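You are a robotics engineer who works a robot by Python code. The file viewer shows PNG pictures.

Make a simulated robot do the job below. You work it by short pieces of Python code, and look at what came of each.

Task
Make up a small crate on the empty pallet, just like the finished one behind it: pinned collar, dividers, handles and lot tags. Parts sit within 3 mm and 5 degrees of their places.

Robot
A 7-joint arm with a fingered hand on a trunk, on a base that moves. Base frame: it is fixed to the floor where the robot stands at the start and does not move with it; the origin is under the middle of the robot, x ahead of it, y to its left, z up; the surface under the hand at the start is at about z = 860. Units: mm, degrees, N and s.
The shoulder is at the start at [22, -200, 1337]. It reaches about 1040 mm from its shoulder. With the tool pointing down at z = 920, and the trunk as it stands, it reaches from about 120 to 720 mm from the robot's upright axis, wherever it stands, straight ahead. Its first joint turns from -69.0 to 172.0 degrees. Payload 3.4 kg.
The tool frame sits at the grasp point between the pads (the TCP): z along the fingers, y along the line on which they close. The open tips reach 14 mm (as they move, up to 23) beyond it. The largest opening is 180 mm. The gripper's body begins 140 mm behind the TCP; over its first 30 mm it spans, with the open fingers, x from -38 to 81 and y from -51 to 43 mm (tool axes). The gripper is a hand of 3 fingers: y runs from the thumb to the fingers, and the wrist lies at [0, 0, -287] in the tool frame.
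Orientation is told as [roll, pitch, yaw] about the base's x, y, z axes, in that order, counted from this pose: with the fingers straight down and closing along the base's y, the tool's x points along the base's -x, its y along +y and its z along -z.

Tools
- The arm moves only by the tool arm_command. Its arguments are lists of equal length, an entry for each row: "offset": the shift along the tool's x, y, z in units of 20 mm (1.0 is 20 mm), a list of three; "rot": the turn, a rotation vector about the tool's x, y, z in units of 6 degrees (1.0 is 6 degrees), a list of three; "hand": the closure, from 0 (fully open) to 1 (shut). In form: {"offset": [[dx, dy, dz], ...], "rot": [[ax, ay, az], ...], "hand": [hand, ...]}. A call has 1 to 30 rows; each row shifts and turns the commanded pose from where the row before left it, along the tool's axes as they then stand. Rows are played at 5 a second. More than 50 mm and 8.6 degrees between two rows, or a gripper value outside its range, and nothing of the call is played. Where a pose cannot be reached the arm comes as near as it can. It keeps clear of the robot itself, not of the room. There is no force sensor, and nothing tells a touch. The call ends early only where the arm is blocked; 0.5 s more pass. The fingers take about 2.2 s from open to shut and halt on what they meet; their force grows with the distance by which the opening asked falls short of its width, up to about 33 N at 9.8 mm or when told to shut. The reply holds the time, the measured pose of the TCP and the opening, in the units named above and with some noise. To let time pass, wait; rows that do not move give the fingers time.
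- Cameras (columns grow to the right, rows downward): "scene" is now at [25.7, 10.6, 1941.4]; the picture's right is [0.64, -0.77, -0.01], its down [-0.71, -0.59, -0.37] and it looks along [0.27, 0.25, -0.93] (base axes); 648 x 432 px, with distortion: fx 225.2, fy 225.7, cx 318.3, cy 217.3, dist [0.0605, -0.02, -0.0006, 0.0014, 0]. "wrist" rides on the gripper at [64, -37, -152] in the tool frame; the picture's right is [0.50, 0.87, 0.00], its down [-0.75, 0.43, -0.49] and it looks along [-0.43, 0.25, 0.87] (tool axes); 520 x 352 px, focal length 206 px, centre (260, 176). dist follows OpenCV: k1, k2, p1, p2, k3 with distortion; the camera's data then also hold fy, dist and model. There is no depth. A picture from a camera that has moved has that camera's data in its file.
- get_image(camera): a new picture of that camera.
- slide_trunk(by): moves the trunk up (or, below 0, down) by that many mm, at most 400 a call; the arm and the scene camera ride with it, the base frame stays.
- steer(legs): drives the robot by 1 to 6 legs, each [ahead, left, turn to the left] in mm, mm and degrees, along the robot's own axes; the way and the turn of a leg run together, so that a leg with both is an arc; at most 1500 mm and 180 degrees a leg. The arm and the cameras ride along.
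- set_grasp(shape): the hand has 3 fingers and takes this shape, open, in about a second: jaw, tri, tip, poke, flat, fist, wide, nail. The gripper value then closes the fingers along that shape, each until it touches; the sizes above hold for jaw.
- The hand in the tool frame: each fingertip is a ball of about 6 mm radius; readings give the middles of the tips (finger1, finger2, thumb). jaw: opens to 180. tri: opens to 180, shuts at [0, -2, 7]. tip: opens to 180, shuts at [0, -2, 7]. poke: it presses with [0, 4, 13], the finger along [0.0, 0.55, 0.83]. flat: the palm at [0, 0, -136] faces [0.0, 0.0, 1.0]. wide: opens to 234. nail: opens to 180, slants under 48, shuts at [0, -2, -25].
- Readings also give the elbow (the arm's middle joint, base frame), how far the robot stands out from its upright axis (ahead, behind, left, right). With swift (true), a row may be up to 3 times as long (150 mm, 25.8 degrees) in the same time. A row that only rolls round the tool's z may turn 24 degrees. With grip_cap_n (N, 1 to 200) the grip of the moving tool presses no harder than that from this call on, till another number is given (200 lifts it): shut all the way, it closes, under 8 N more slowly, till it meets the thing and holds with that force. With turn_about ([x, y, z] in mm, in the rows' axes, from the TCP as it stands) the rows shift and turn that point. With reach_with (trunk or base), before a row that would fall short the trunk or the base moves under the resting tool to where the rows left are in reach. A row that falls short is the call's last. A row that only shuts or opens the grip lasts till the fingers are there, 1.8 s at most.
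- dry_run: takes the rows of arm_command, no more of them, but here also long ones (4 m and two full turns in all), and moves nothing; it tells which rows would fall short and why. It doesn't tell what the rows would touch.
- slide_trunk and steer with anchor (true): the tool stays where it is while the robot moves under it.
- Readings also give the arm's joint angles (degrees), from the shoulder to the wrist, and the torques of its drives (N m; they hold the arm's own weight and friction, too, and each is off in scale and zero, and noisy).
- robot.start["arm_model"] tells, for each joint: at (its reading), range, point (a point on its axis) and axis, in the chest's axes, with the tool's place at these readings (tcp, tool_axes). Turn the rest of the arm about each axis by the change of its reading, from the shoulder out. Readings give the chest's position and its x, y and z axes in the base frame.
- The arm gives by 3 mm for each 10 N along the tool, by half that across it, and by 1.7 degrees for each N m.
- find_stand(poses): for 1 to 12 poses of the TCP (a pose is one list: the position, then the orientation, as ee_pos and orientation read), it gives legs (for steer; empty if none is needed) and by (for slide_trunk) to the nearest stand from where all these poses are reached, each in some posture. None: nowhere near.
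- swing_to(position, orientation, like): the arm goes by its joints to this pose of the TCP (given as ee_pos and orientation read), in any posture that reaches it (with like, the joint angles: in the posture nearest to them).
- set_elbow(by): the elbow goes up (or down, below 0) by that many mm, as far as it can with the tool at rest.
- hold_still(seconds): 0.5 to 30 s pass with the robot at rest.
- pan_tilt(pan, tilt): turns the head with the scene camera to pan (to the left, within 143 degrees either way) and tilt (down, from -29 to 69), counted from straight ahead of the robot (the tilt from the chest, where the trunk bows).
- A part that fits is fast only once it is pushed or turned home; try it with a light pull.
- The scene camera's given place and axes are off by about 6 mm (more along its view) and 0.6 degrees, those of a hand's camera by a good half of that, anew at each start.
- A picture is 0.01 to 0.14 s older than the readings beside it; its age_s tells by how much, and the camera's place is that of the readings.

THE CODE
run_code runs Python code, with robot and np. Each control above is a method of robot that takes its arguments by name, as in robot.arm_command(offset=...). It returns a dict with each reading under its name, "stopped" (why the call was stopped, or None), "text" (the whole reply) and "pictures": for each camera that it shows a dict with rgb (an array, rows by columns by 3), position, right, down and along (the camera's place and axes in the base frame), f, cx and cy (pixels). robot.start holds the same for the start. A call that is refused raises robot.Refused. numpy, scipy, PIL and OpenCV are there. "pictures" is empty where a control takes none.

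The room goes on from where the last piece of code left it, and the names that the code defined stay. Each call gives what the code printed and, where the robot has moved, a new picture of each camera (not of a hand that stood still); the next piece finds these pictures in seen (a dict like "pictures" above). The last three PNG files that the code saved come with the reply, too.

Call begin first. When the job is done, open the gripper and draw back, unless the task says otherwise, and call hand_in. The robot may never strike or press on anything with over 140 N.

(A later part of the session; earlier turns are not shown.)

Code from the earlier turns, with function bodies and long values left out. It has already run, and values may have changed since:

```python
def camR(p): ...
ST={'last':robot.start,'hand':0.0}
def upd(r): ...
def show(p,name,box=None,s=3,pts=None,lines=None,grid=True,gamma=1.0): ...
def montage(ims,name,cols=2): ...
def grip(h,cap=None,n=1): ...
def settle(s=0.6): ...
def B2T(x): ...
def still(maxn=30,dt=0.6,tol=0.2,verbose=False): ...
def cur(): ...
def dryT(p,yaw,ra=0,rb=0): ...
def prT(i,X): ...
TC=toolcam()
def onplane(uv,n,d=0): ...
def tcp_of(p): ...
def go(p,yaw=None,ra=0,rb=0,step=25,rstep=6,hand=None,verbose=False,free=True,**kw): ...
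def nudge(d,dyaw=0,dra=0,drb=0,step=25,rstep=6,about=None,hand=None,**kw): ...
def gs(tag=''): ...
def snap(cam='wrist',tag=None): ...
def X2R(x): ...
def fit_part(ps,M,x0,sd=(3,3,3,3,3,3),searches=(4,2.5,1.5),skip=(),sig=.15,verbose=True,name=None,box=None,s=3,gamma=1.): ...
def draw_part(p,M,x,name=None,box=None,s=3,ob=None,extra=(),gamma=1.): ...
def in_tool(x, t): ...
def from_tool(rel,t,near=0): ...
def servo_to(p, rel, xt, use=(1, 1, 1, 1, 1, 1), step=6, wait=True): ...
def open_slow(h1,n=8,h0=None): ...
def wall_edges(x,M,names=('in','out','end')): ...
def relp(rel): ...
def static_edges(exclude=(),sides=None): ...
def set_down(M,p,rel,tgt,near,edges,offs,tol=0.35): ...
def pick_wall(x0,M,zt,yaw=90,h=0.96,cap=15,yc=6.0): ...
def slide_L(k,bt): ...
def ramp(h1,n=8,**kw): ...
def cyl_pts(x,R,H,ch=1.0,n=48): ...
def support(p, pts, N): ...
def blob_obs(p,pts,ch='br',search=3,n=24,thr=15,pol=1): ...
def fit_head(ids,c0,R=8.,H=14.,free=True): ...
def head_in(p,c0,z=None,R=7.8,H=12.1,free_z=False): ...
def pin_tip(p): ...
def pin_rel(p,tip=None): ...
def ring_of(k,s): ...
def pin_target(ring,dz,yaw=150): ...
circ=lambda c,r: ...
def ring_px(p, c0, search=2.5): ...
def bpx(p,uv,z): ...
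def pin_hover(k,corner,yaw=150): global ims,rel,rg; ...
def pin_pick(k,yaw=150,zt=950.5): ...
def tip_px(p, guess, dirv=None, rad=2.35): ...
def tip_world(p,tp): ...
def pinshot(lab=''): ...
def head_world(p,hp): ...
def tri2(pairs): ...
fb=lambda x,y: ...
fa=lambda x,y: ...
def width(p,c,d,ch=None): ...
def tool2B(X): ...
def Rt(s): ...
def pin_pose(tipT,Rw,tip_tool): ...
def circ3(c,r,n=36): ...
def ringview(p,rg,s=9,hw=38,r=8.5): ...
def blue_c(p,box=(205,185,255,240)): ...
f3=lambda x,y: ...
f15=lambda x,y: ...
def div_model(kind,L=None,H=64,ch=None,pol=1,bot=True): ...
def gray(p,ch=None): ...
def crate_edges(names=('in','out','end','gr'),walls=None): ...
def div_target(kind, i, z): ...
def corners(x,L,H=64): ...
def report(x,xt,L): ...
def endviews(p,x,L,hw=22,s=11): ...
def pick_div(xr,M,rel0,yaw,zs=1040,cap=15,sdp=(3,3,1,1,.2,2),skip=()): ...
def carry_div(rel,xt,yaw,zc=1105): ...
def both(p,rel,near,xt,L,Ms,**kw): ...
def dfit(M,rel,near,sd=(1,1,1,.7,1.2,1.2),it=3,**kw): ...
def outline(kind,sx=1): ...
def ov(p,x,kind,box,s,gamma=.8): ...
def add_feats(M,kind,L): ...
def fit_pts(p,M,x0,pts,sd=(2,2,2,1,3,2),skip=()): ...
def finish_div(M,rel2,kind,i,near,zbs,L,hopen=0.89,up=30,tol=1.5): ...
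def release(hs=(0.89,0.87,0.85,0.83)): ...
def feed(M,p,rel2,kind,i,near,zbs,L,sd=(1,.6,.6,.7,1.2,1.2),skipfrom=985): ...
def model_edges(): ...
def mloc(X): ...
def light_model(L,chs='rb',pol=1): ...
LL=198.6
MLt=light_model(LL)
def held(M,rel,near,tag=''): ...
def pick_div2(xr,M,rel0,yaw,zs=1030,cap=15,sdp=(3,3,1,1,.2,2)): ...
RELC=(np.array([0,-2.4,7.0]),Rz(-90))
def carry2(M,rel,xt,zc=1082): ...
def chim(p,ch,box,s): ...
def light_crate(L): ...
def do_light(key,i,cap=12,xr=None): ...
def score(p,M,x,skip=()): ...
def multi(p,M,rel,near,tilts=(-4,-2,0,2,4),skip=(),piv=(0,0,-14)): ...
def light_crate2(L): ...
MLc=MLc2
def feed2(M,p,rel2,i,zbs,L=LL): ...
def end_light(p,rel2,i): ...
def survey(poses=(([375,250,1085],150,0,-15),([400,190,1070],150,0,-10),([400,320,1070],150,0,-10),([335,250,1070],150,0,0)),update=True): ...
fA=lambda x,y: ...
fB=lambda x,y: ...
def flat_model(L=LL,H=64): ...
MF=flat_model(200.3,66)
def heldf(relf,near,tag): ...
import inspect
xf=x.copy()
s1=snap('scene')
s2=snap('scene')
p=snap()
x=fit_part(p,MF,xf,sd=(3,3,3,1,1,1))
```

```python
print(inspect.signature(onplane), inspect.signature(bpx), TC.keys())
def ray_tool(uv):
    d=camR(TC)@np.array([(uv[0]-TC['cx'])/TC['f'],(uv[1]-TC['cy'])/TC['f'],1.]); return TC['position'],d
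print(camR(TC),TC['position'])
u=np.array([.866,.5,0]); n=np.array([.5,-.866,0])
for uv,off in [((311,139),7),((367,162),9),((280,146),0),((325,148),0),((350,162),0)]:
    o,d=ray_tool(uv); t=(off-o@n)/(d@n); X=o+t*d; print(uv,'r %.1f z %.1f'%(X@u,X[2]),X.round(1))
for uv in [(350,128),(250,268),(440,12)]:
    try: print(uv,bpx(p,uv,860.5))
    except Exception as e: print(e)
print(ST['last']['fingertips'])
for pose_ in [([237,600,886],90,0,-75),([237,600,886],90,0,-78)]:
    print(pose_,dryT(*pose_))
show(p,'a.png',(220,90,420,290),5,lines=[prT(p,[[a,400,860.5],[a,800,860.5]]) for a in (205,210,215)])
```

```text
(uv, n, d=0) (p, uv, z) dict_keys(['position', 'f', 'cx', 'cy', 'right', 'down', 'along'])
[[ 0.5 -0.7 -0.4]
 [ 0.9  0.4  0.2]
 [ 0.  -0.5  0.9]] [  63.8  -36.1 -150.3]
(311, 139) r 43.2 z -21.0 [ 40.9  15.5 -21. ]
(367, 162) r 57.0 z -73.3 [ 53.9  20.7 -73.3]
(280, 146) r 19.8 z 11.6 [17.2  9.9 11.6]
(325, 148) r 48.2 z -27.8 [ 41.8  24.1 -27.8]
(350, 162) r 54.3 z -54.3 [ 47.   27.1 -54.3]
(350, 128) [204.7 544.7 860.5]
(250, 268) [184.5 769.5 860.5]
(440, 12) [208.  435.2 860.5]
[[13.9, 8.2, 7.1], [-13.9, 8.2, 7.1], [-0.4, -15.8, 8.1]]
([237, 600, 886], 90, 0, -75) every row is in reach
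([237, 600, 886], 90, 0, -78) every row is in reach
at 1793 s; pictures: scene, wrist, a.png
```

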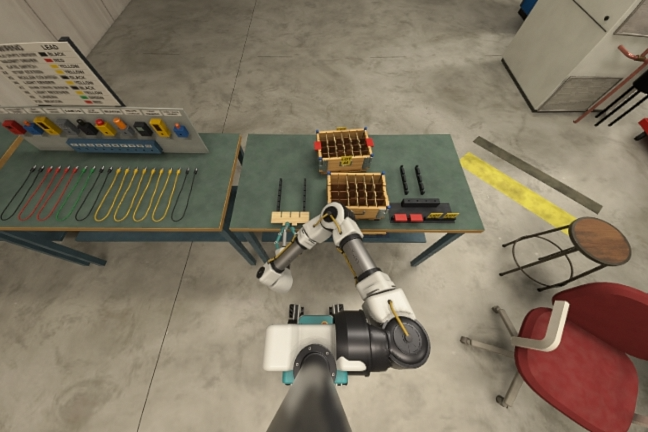

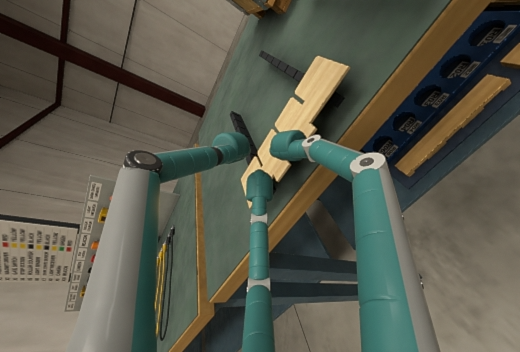

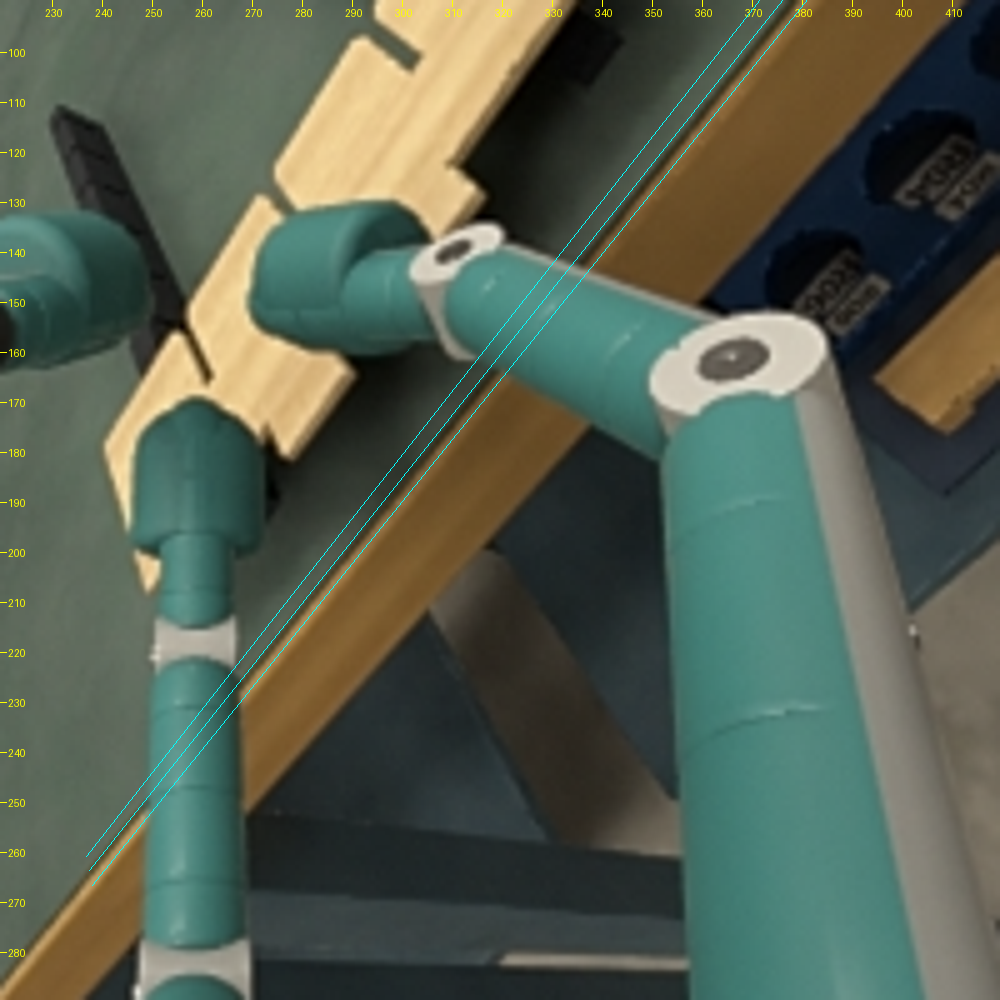

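```python
go([190,600,920],90,0,-73,step=12,verbose=True)
go([192,600,888],90,0,-73,step=8,verbose=True)
p=snap(); x=fit_part(p,MF,xf,sd=(1,1,3,1,1,1)); t=tcp_of(p); print(t, 'plate top - tcp',x[:3]-t[:3])
draw_part(p,MF,x,'a.png',(160,0,440,280),4)
```

```text
t 1794.8 [190.3 599.5 919.   90.2  -0.1 -72.8] off [ 0.3 -0.5 -1.   0.2 -0.1  0.2] j [80, -15, -129, 97, -164, 104, 133]
t 1797.0 [192.3 600.3 887.7  90.2  -0.1 -72.9] off [ 0.3  0.3 -0.3  0.2 -0.1  0.1] j [78, -18, -134, 92, -164, 102, 136]
fit [262.6, 600.15, 889.82, 180.19, 0.09, -0.47] sd [0.43, 0.15, 0.15, 0.22, 0.1, 0.1] n 24 rms 0.58
[192.7 600.2 887.8  90.2  -0.1 -72.9] plate top - tcp [69.9 -0.1  2. ]
at 1797 s; pictures: scene, wrist, a.png
```

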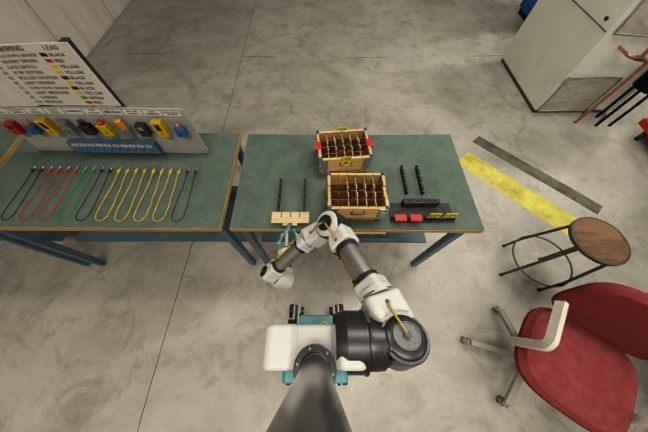

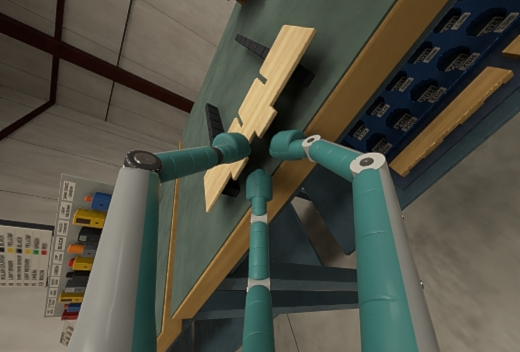

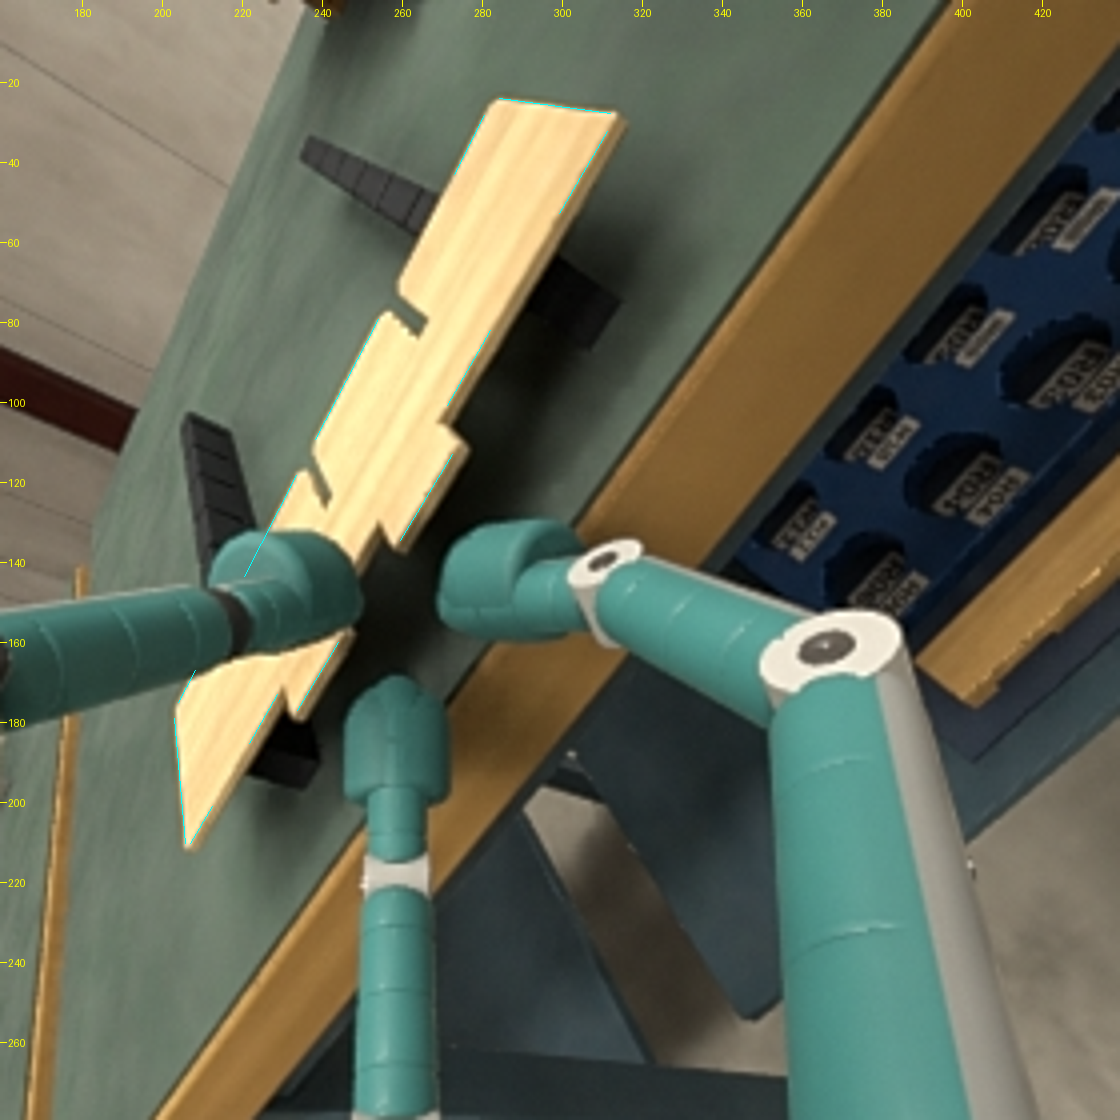

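```python
ims=[]
for a,z in ((212,886.6),(225,886.6),(238,886.8)):
    go([a,600,z],90,0,-73,step=4,verbose=True)
    p=snap(); x=fit_part(p,MF,xf,sd=(2,2,3,1,1,1)); t=tcp_of(p); print(t, 'plate top - tcp',x[:3]-t[:3]); gs()
    ims.append(draw_part(p,MF,x,None,(160,0,400,280),2.6))
    if abs(x[0]-263)>2: print('moved'); break
montage(ims,'a.png',3)
```

```text
t 1799.5 [211.  599.5 886.   90.2  -0.1 -72.9] off [-1.  -0.5 -0.6  0.2 -0.1  0.1] j [78, -17, -133, 90, -164, 99, 135]
fit [262.0, 600.16, 890.63, 180.26, 0.11, -0.5] sd [0.42, 0.15, 0.16, 0.21, 0.11, 0.1] n 24 rms 0.47
[211.3 599.9 887.   90.2  -0.1 -72.9] plate top - tcp [50.7  0.2  3.6]
 w 18.6 tips [[13.9, 8.2, 7.1], [-13.9, 8.2, 7.1], [-0.4, -15.8, 8.1]]
t 1801.6 [225.4 599.1 886.6  89.8   0.1 -72.7] off [ 0.4 -0.9  0.  -0.2  0.1  0.3] j [79, -17, -134, 89, -164, 97, 136]
fit [262.45, 599.45, 890.13, 180.2, 0.1, -0.39] sd [0.39, 0.15, 0.16, 0.2, 0.11, 0.11] n 22 rms 0.54
[225.6 598.9 886.7  89.8   0.1 -72.7] plate top - tcp [36.9  0.6  3.4]
 w 18.6 tips [[13.9, 8.2, 7.1], [-13.9, 8.2, 7.1], [-0.4, -15.8, 8.1]]
t 1804.0 [239.3 598.4 886.2  90.2   0.1 -73.2] off [ 1.3 -1.6 -0.6  0.2  0.1 -0.2] j [80, -16, -134, 87, -164, 95, 135]
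fit [263.02, 599.39, 889.5, 180.14, 0.01, -0.47] sd [0.33, 0.14, 0.15, 0.18, 0.11, 0.11] n 22 rms 0.93
[238.9 598.8 886.   90.1  -0.  -73.1] plate top - tcp [24.1  0.6  3.5]
 w 18.6 tips [[13.9, 8.2, 7.1], [-13.9, 8.2, 7.1], [-0.4, -15.8, 8.1]]
at 1804 s; pictures: scene, wrist, a.png
```

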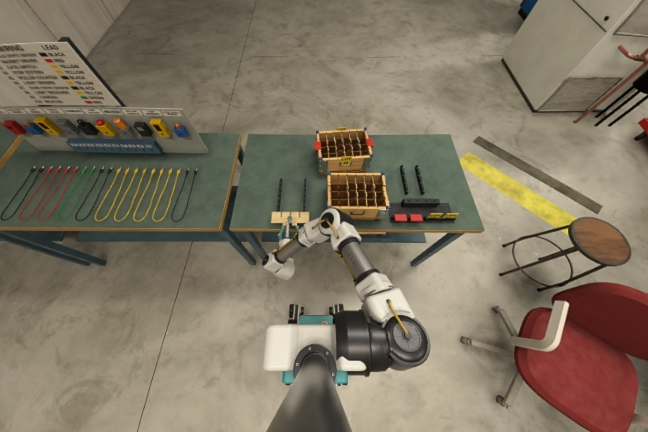

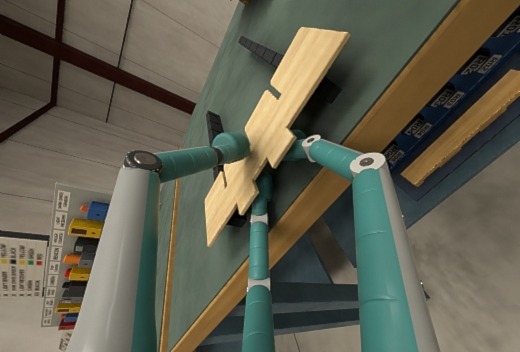

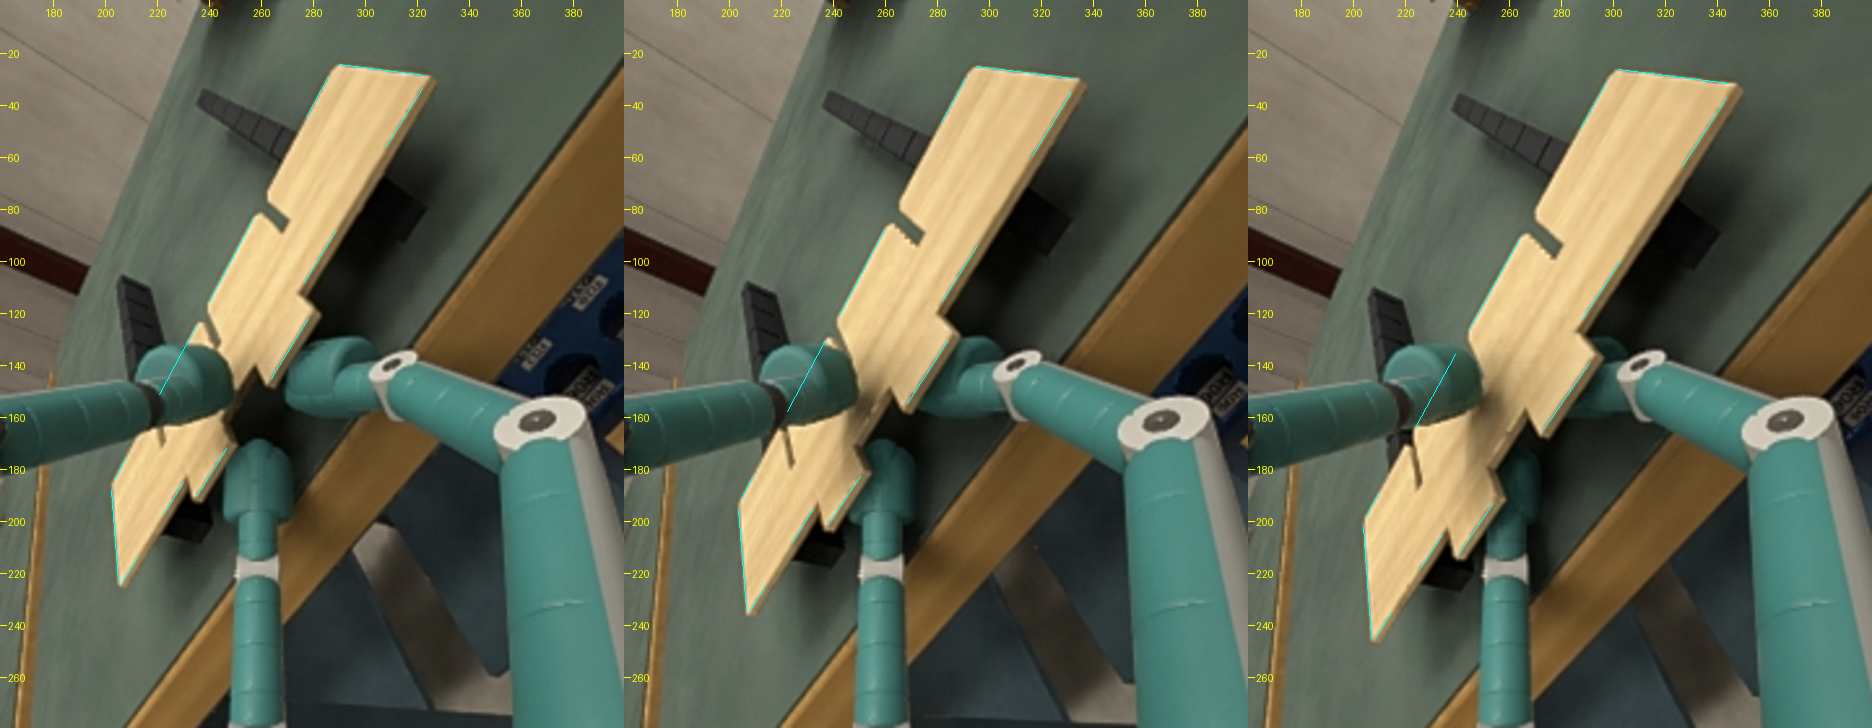

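```python
nudge([0,0.6,2.0],step=3); still(dt=.5); print(cur())
p=snap(); x=fit_part(p,MF,xf,sd=(2,2,3,1,1,3)); relf=in_tool(x,tcp_of(p))
ramp(1.0,n=6,grip_cap_n=12); settle(0.8); gs()
p,x,relf=heldf(relf,180,'grip'); ims=[draw_part(p,MF,x,None,(160,0,400,280),2.6)]
nudge([0,0,8],step=3); still(dt=.5)
p,x,relf=heldf(relf,180,'lift8'); ims.append(draw_part(p,MF,x,None,(160,0,400,280),2.6)); gs()
nudge([0,0,15],step=4); still(dt=.5)
p,x,relf=heldf(relf,180,'lift23'); ims.append(draw_part(p,MF,x,None,(160,0,400,280),2.6)); gs()
montage(ims,'a.png',3)
```

```text
[238.2 599.3 889.2  90.2   0.1 -73.2]
fit [261.81, 598.13, 889.52, 181.01, 0.44, -2.96] sd [0.6, 0.24, 0.3, 0.29, 0.18, 0.19] n 20 rms 1.37
 w 12.0 tips [[3.7, 3.9, 4.4], [-3.4, 3.9, 4.5], [0.2, -9.2, 5.0]]
grip [257.2 599.1 892.6 179.4  -0.2   0.4] [-0.13, -8.8, -17.13, 89.5, 73.49, 0.21] 12.0
lift8 [264.6 596.4 896.1 184.8   3.3   5.4] [-4.04, -7.19, -25.8, 92.15, 78.34, -4.65] 12.3
 w 12.3 tips [[4.1, 3.4, 5.2], [-4.1, 2.9, 5.4], [0.2, -9.2, 5.0]]
lift23 [263.3 596.6 908.2 182.5   1.2  10.5] [-3.37, -4.02, -25.05, 91.42, 83.59, -1.92] 12.3
 w 12.3 tips [[4.1, 3.4, 5.2], [-4.1, 2.9, 5.4], [0.2, -9.2, 5.0]]
at 1812 s; pictures: scene, wrist, a.png
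```

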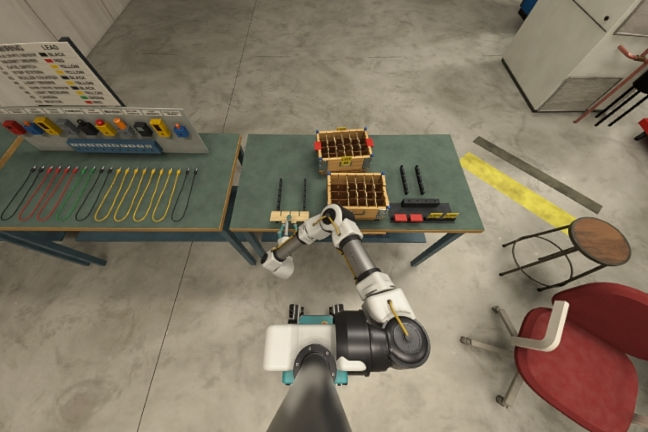

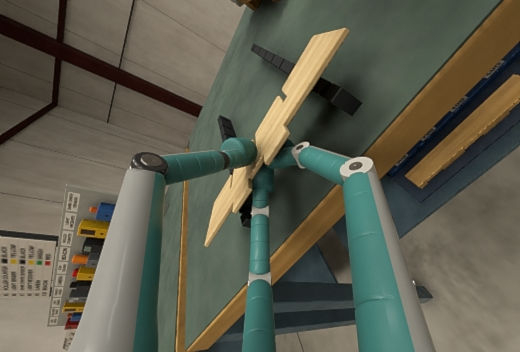

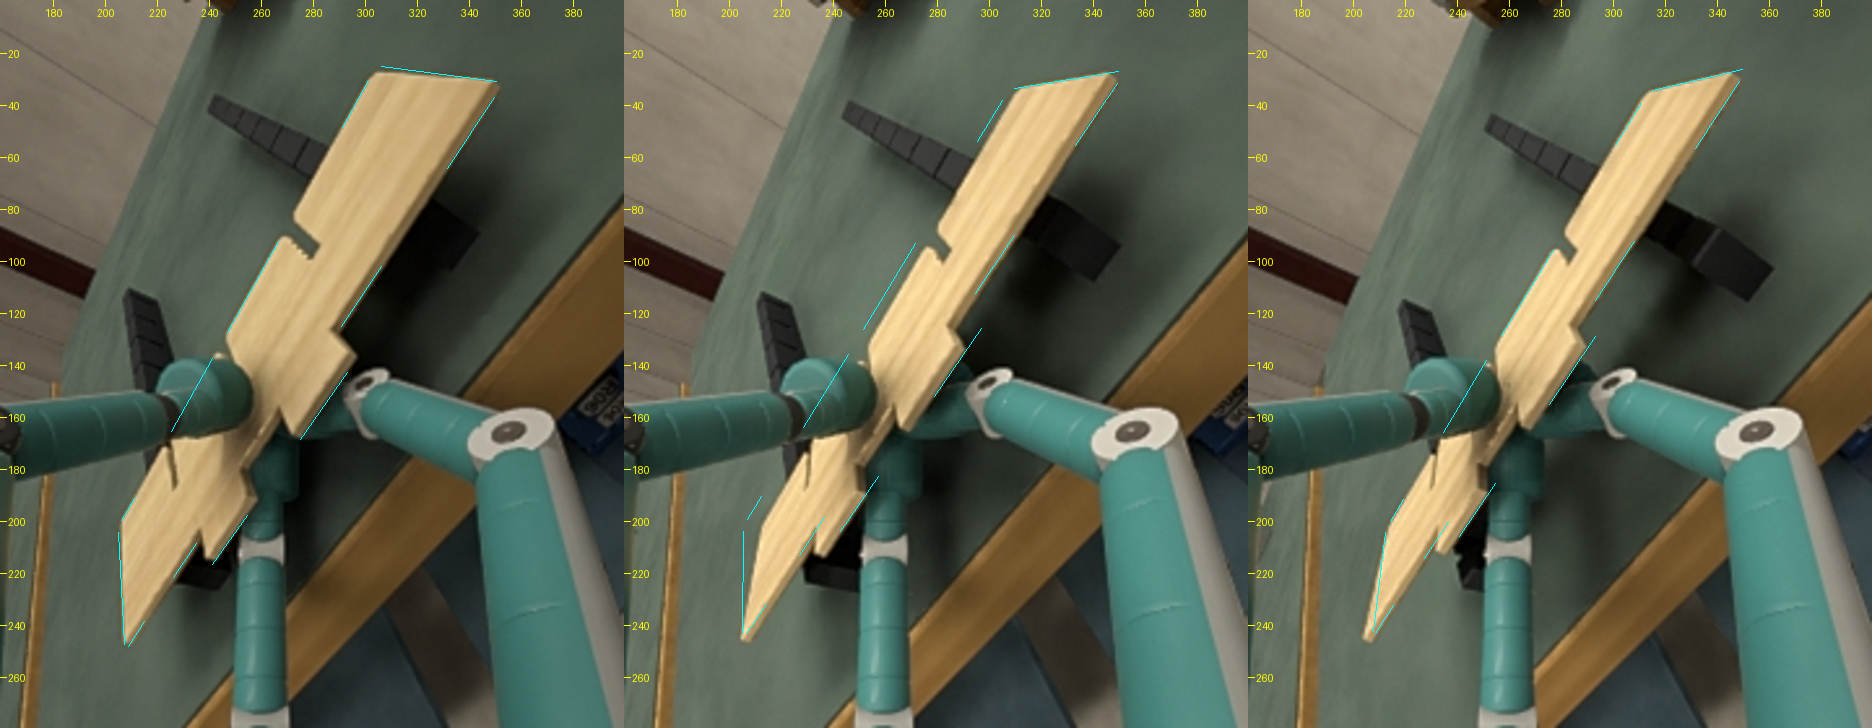

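```python
go([255,600,960],90,0,-73,step=6,verbose=True); gs()
go([300,600,1010],90,0,0,step=6,rstep=3,verbose=True); gs()
p=snap(); t=tcp_of(p)
x=fit_part(p,MLt,from_tool(RELC,t,90),sd=(3,3,3,3,3,3)); x=fit_part(p,MLt,x,sd=(3,3,3,3,3,3)); rel=in_tool(x,t); print(relp(rel), relp(RELC))
montage([ov(p,x,'L',(170,0,380,280),3.5)],'a.png',1)
```

```text
t 1815.0 [253.7 599.8 960.2  90.1   0.1 -73.2] off [-1.3 -0.2  0.2  0.1  0.1 -0.2] j [89, -14, -128, 95, -159, 96, 132]
 w 12.3 tips [[4.1, 3.4, 5.2], [-4.1, 2.9, 5.4], [0.2, -9.2, 5.0]]
t 1821.6 [ 301.4  599.5 1009.2   89.8   -0.2    0. ] off [ 1.4 -0.5 -0.8 -0.2 -0.2  0. ] j [88, -5, -98, 41, -86, 84, 46]
 w 12.3 tips [[4.1, 3.4, 5.2], [-4.1, 2.9, 5.4], [0.2, -9.2, 5.0]]
fit [303.04, 598.99, 1018.65, -0.43, 0.03, -2.15] sd [0.15, 0.36, 0.59, 0.08, 0.28, 0.1] n 22 rms 0.65
fit [303.04, 599.0, 1018.68, -0.42, 0.02, -2.15] sd [0.15, 0.36, 0.6, 0.08, 0.28, 0.1] n 22 rms 0.66
[-0.89, -2.33, 9.27, -90.26, -2.17, -0.16] [0.0, -2.4, 7.0, -90.0, 0.0, 0.0]
at 1822 s; pictures: scene, wrist, a.png
```

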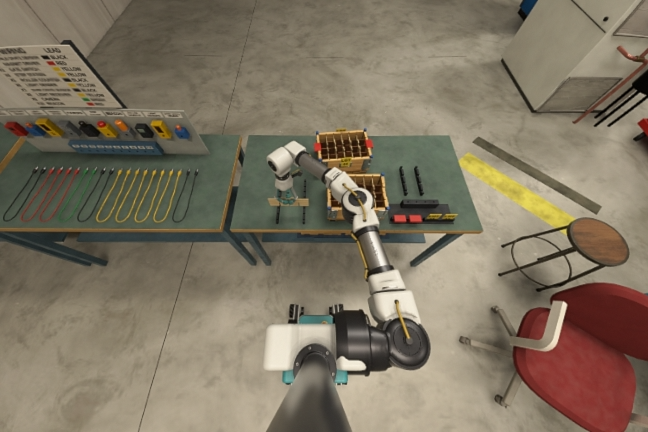

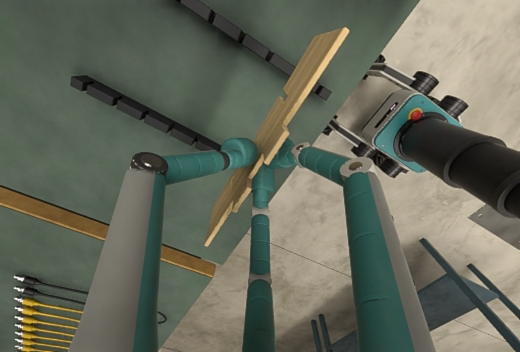

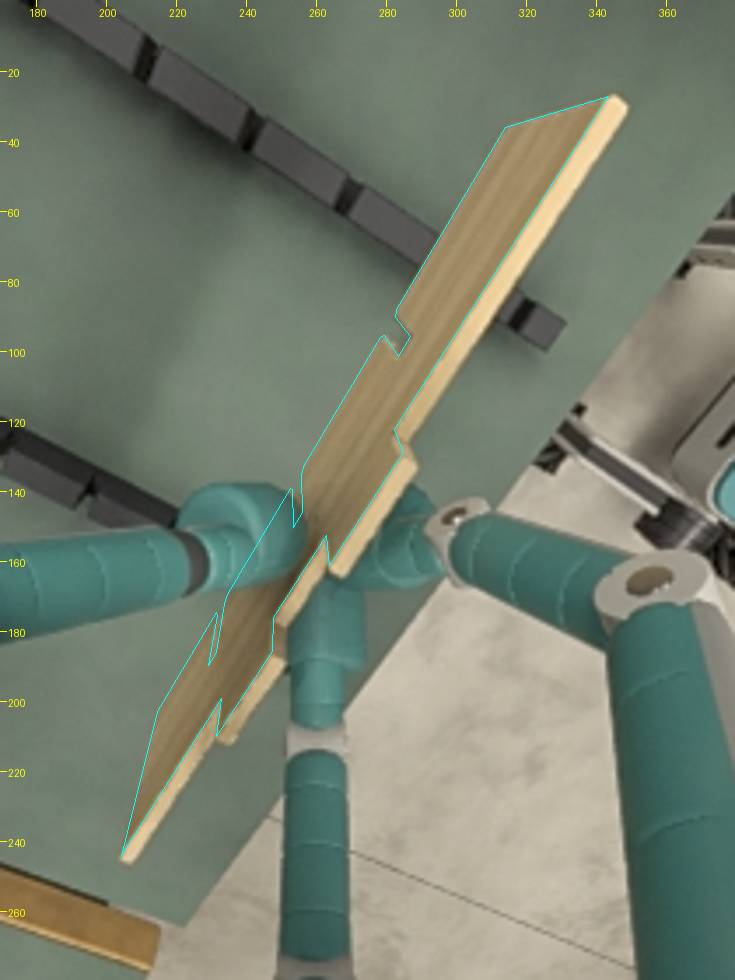

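```python
go([330,600,1030],90,0,0,step=8)
r=upd(robot.steer(legs=[[325,0,0]],anchor=True)); print(r['text'][:300]); still(); ST['cmd']=cur(); print(cur(),ST['last']['robot x, y, heading'],ST['last']['joint angles'])
p,x,rel=held(MLt,rel,0,'base')
```

```text
t: 1831.0
ee_pos: [265.4, 631.7, 1029.8]
orientation: [0.2, 0.1, 95.9]
grip_width: 12.3
shape: jaw
fingertips: [[4.1, 3.4, 5.2], [-4.1, 2.9, 5.4], [0.2, -9.2, 5.0]]
joint angles: [92.7, 5.3, -97.3, 102.4, -89.0, 82.7, 97.4]
joint torques: [28.41, -0.08, 7.5, 1.97, 0.69, 0.18, -0.01]
elbow: [377.1, 2
[ 331.8  599.4 1029.8   89.8   -0.1    0.3] [-49.3, 458.4, 6.7] [92.7, 5.2, -97.3, 102.4, -89.0, 82.7, 97.4]
   base w 12.3 [[4.1, 3.4, 5.2], [-4.1, 2.9, 5.4], [0.2, -9.2, 5.0]] rel [-0.95, -2.49, 9.14, -90.27, -1.17, -0.04]
at 1832 s; pictures: scene, wrist
```

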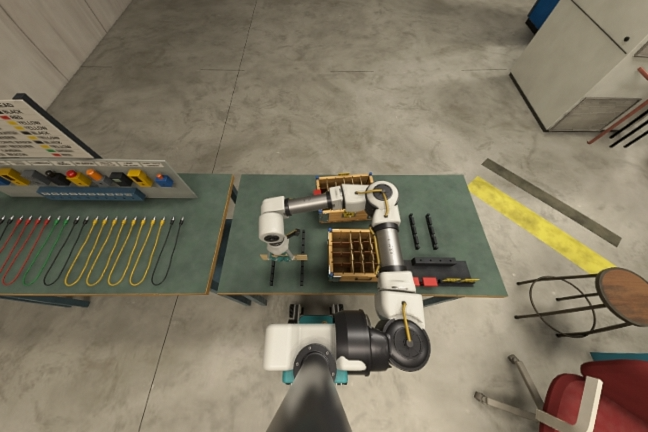

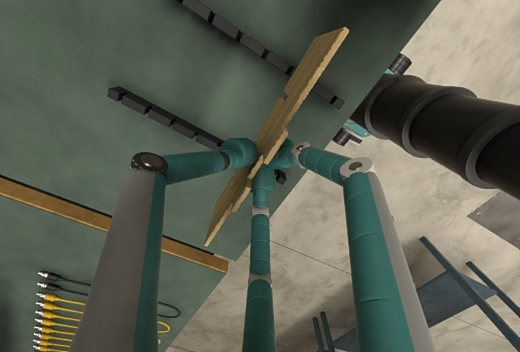

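```python
xt=div_target('L',2,995.3+64+12); print(xt)
rel=carry2(MLt,rel,xt)
assert ST['last']['grip_width']>5
p,x,rel2=dfit(MLc,rel,90); report(x,xt,LL)
montage([ov(p,x,'L',(170,0,380,280),3.5),show(p,None,(170,0,380,280),3.5,gamma=.8)],'a.png',2)
```

```text
[ 367.9  341.8 1071.3   90.1    0.     0. ]
   up w 12.3 [[4.1, 3.4, 5.2], [-4.1, 2.9, 5.4], [0.2, -9.2, 5.0]] rel [-0.82, -2.62, 9.64, -90.27, -1.06, -0.1]
   turned w 12.3 [[4.1, 3.4, 5.2], [-4.1, 2.9, 5.4], [0.2, -9.2, 5.0]] rel [-0.87, -2.76, 9.42, -90.5, -0.91, -0.33]
t 1847.0 [ 367.4  338.6 1062.3  180.8   -1.    -0.4] off [ 0.3 -0.3  0.4  0.2 -0.1 -0.1] j [95, 48, -94, 123, -89, 89, -16]
 w 12.3 tips [[4.1, 3.4, 5.2], [-4.1, 2.9, 5.4], [0.2, -9.2, 5.0]]
fit [367.1, 341.26, 1070.44, 90.82, -0.21, -1.16] sd [0.13, 0.12, 0.46, 0.04, 0.08, 0.17] n 26 rms 0.91
   rel [0.11, -2.42, 8.17, -90.11, -0.75, 0.81] d [-0.01, -0.54, -0.48, -0.0, 0.0, 0.08]
   ends: across 0.38 -1.99 along -0.47 -0.52  z 1008.5 1004.5  lean 0.21
at 1847 s; pictures: scene, wrist, a.png
```

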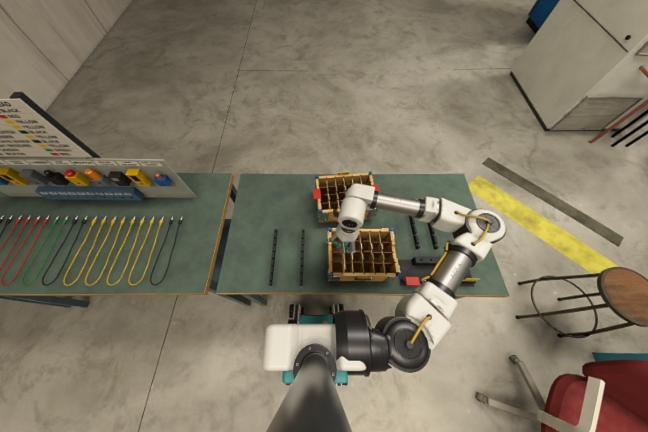

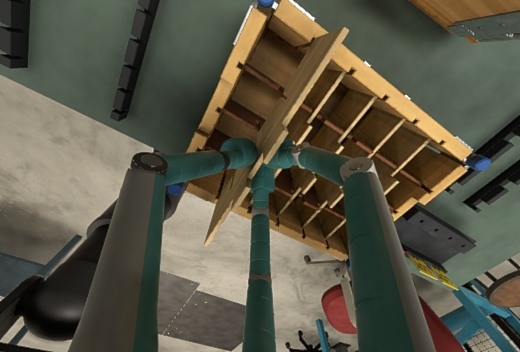

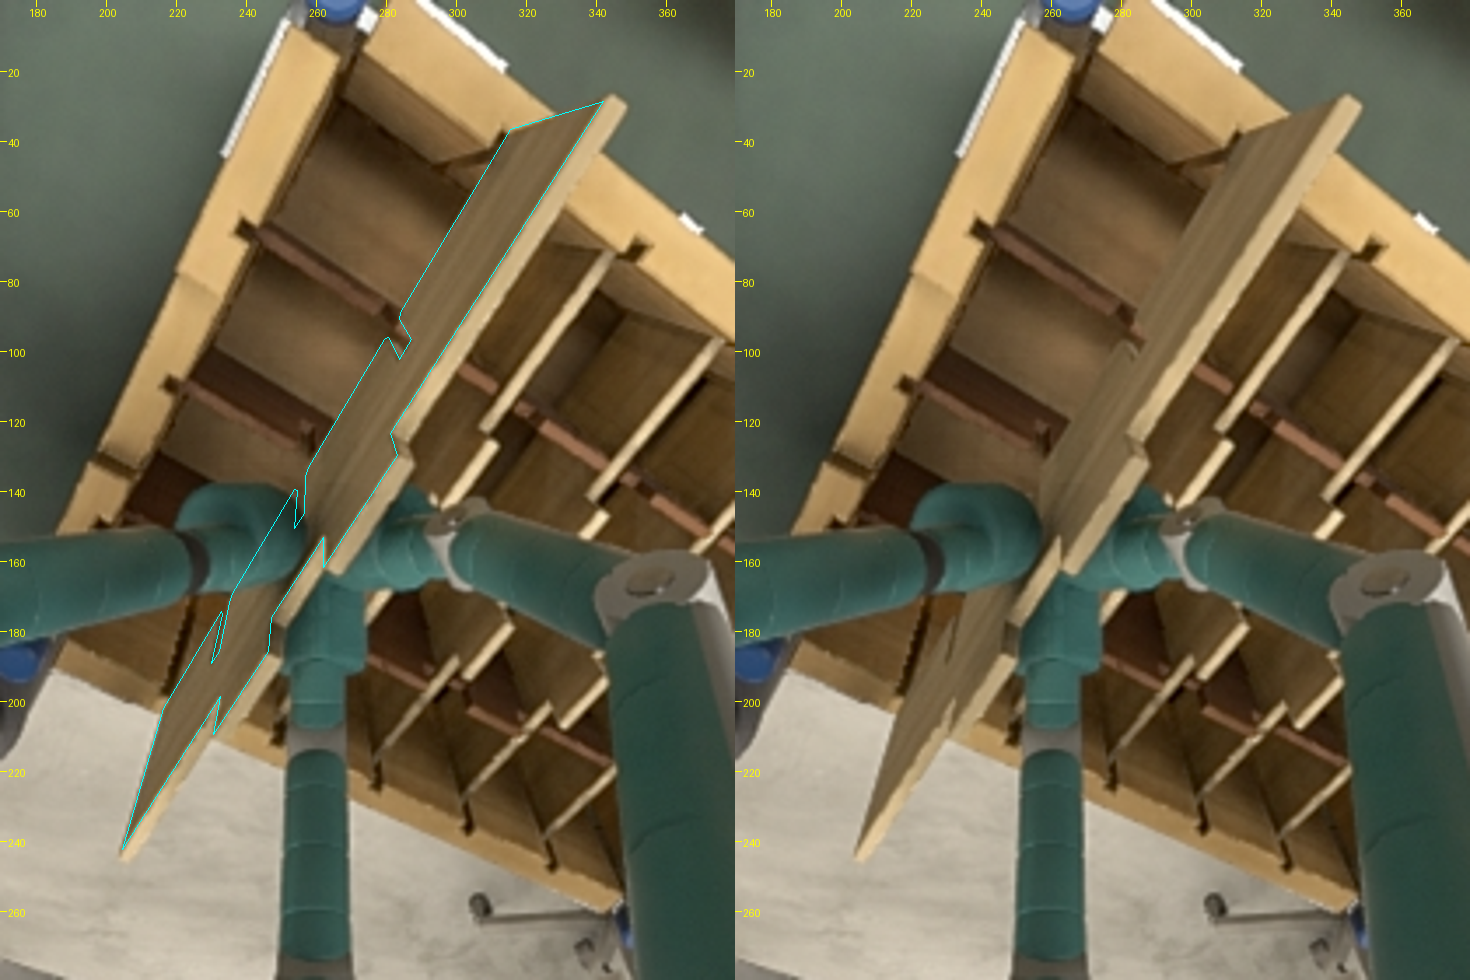

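```python
def mkrel(v):
    return (np.array(v[:3],float),X2R(np.r_[0,0,0,v[3],v[4],v[5]]))
relA=mkrel([-0.7,-2.5,9.2,-90.2,-0.9,0.1]); print(relp(relA))
xt=div_target('L',2,1001+64); d=servo_to(p,relA,xt,use=(1,1,1,.9,.9,.9),step=3); print(d)
p,x,rel2=dfit(MLc,relA,90,sd=(.6,.6,.6,.5,.5,.5),it=2); report(x,xt,LL)
xa=from_tool(relA,tcp_of(p),90); report(xa,xt,LL)
montage([ov(p,xa,'L',(270,0,380,110),7),show(p,None,(270,0,380,110),7,gamma=.8),ov(p,xa,'L',(180,150,290,260),7),show(p,None,(180,150,290,260),7,gamma=.8)],'a.png',2)
```

```text
[-0.7, -2.5, 9.2, -90.2, -0.9, 0.1]
[-0.1  0.5 -6.5 -0.5  0.1  0.4]
fit [368.58, 340.55, 1065.15, 90.12, -0.07, -0.27] sd [0.12, 0.13, 0.49, 0.05, 0.08, 0.17] n 26 rms 1.01
   rel [-0.61, -2.5, 8.47, -90.31, -0.77, 0.02] d [-0.61, 0.23, 0.15, -0.01, 0.03, 0.1]
   ends: across -1.39 -1.33 along -0.98 -0.98  z 1001.6 1000.7  lean 0.07
   ends: across -1.03 -1.37 along -1.15 -1.15  z 1002.5 1001.3  lean -0.06
at 1849 s; pictures: scene, wrist, a.png
```

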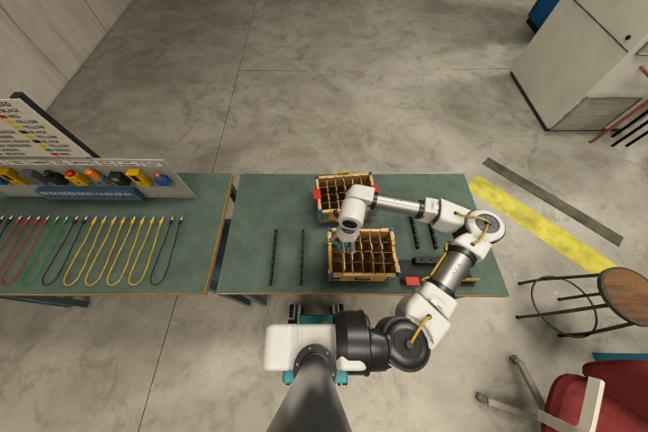

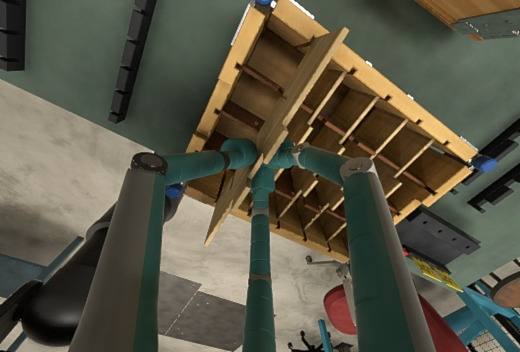

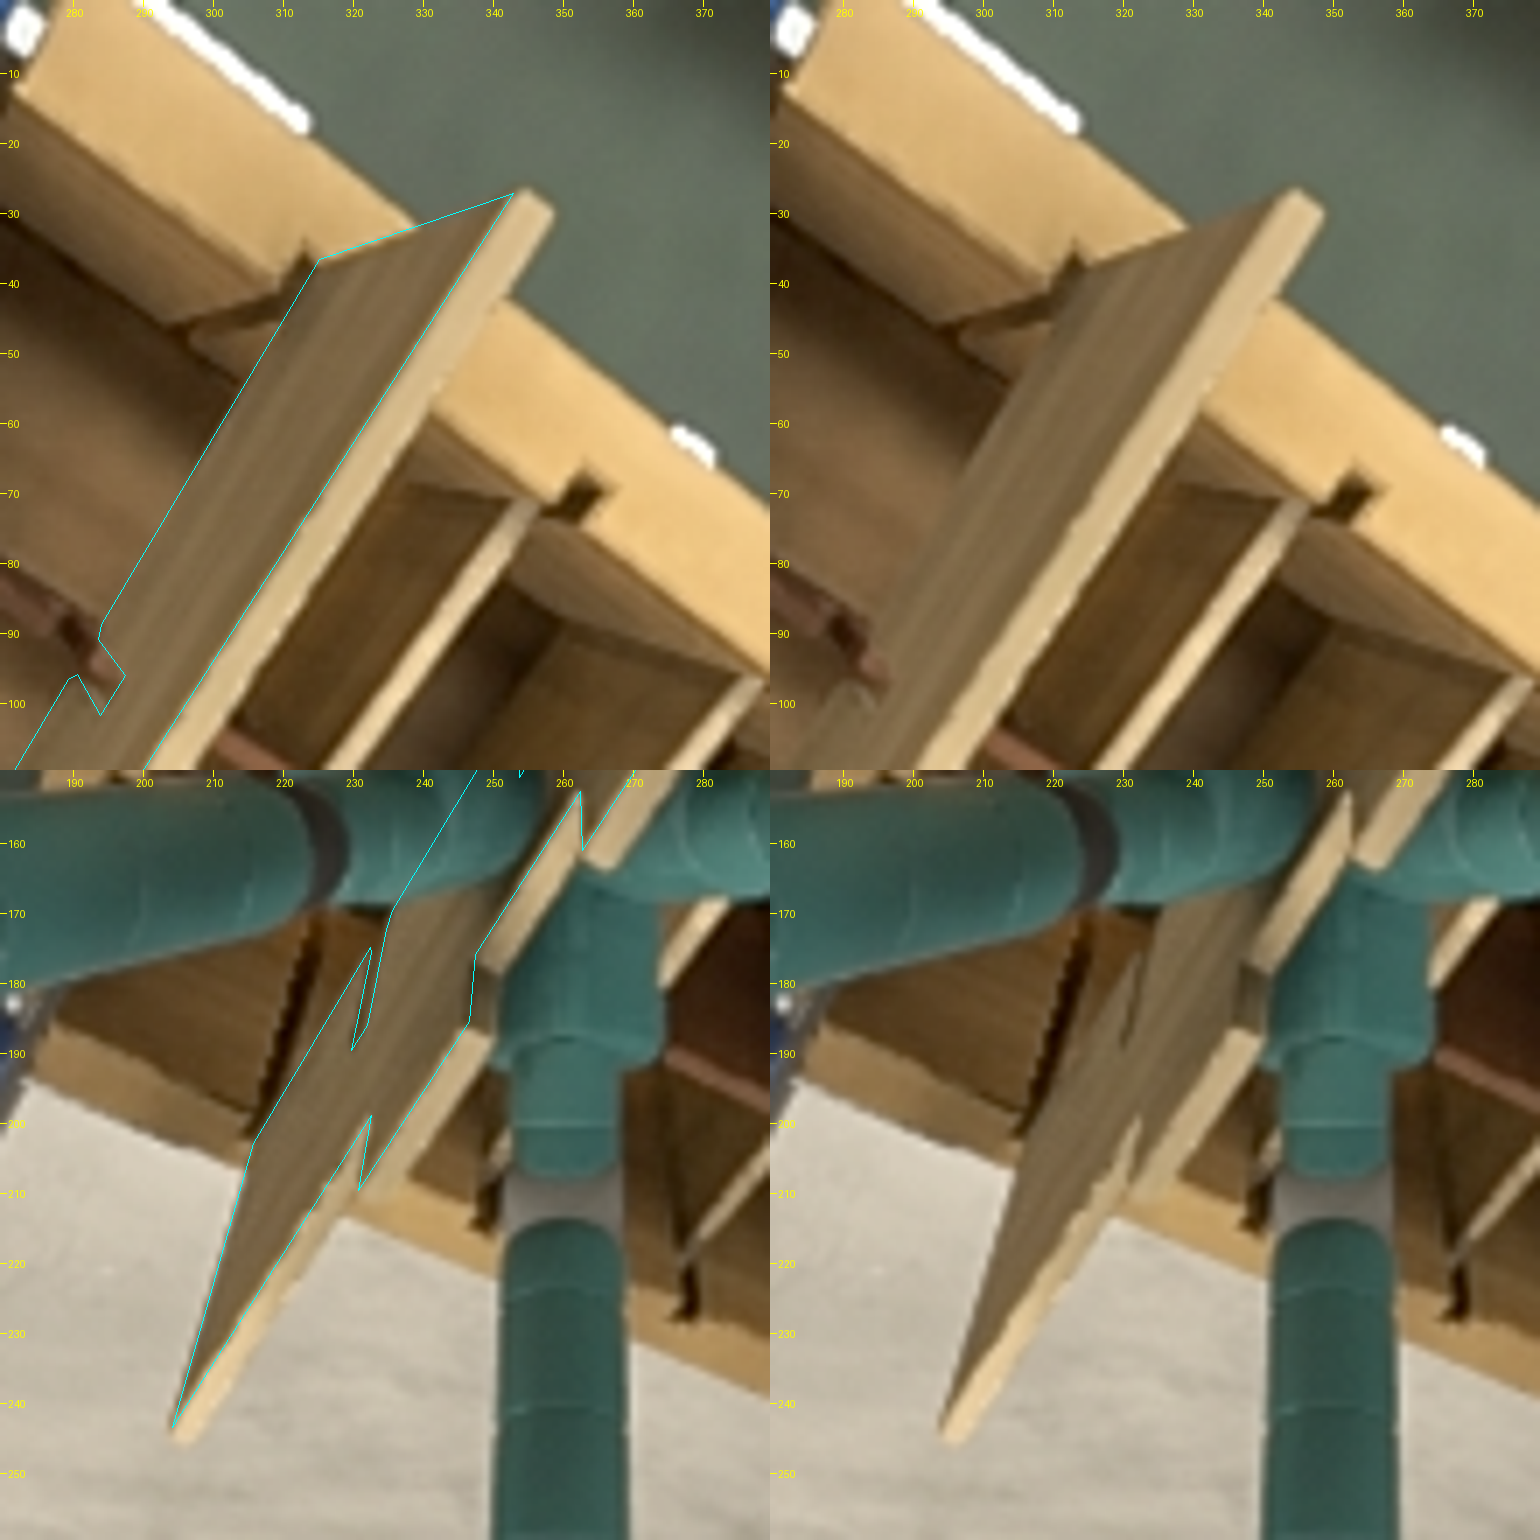

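```python
relA=mkrel([-0.65,-2.5,9.0,-90.25,-0.85,0.05])
xt=div_target('L',2,998+64); d=servo_to(p,relA,xt,use=(1,1,1,.9,.9,.9),step=3); print(d)
p,x,rel2=dfit(MLc,relA,90,sd=(.6,.6,.6,.5,.5,.5),it=2); report(x,xt,LL)
xa=from_tool(relA,tcp_of(p),90); e=report(xa,xt,LL)
montage([ov(p,xa,'L',(270,0,380,110),7),show(p,None,(270,0,380,110),7,gamma=.8),ov(p,xa,'L',(180,150,290,260),7),show(p,None,(180,150,290,260),7,gamma=.8)],'a.png',2)
```

```text
[-0.8  1.3 -3.7 -0.  -0.   0.3]
fit [367.01, 342.29, 1060.18, 89.74, -0.06, -0.2] sd [0.13, 0.1, 0.39, 0.04, 0.08, 0.15] n 26 rms 0.88
   rel [-0.71, -2.41, 8.16, -90.21, -0.81, 0.49] d [0.06, -0.47, -0.05, -0.01, 0.01, 0.04]
   ends: across -0.30 1.08 along 0.68 0.67  z 996.5 995.8  lean 0.06
   ends: across -0.22 1.31 along 1.22 1.22  z 996.6 997.4  lean 0.02
at 1850 s; pictures: scene, wrist, a.png
```

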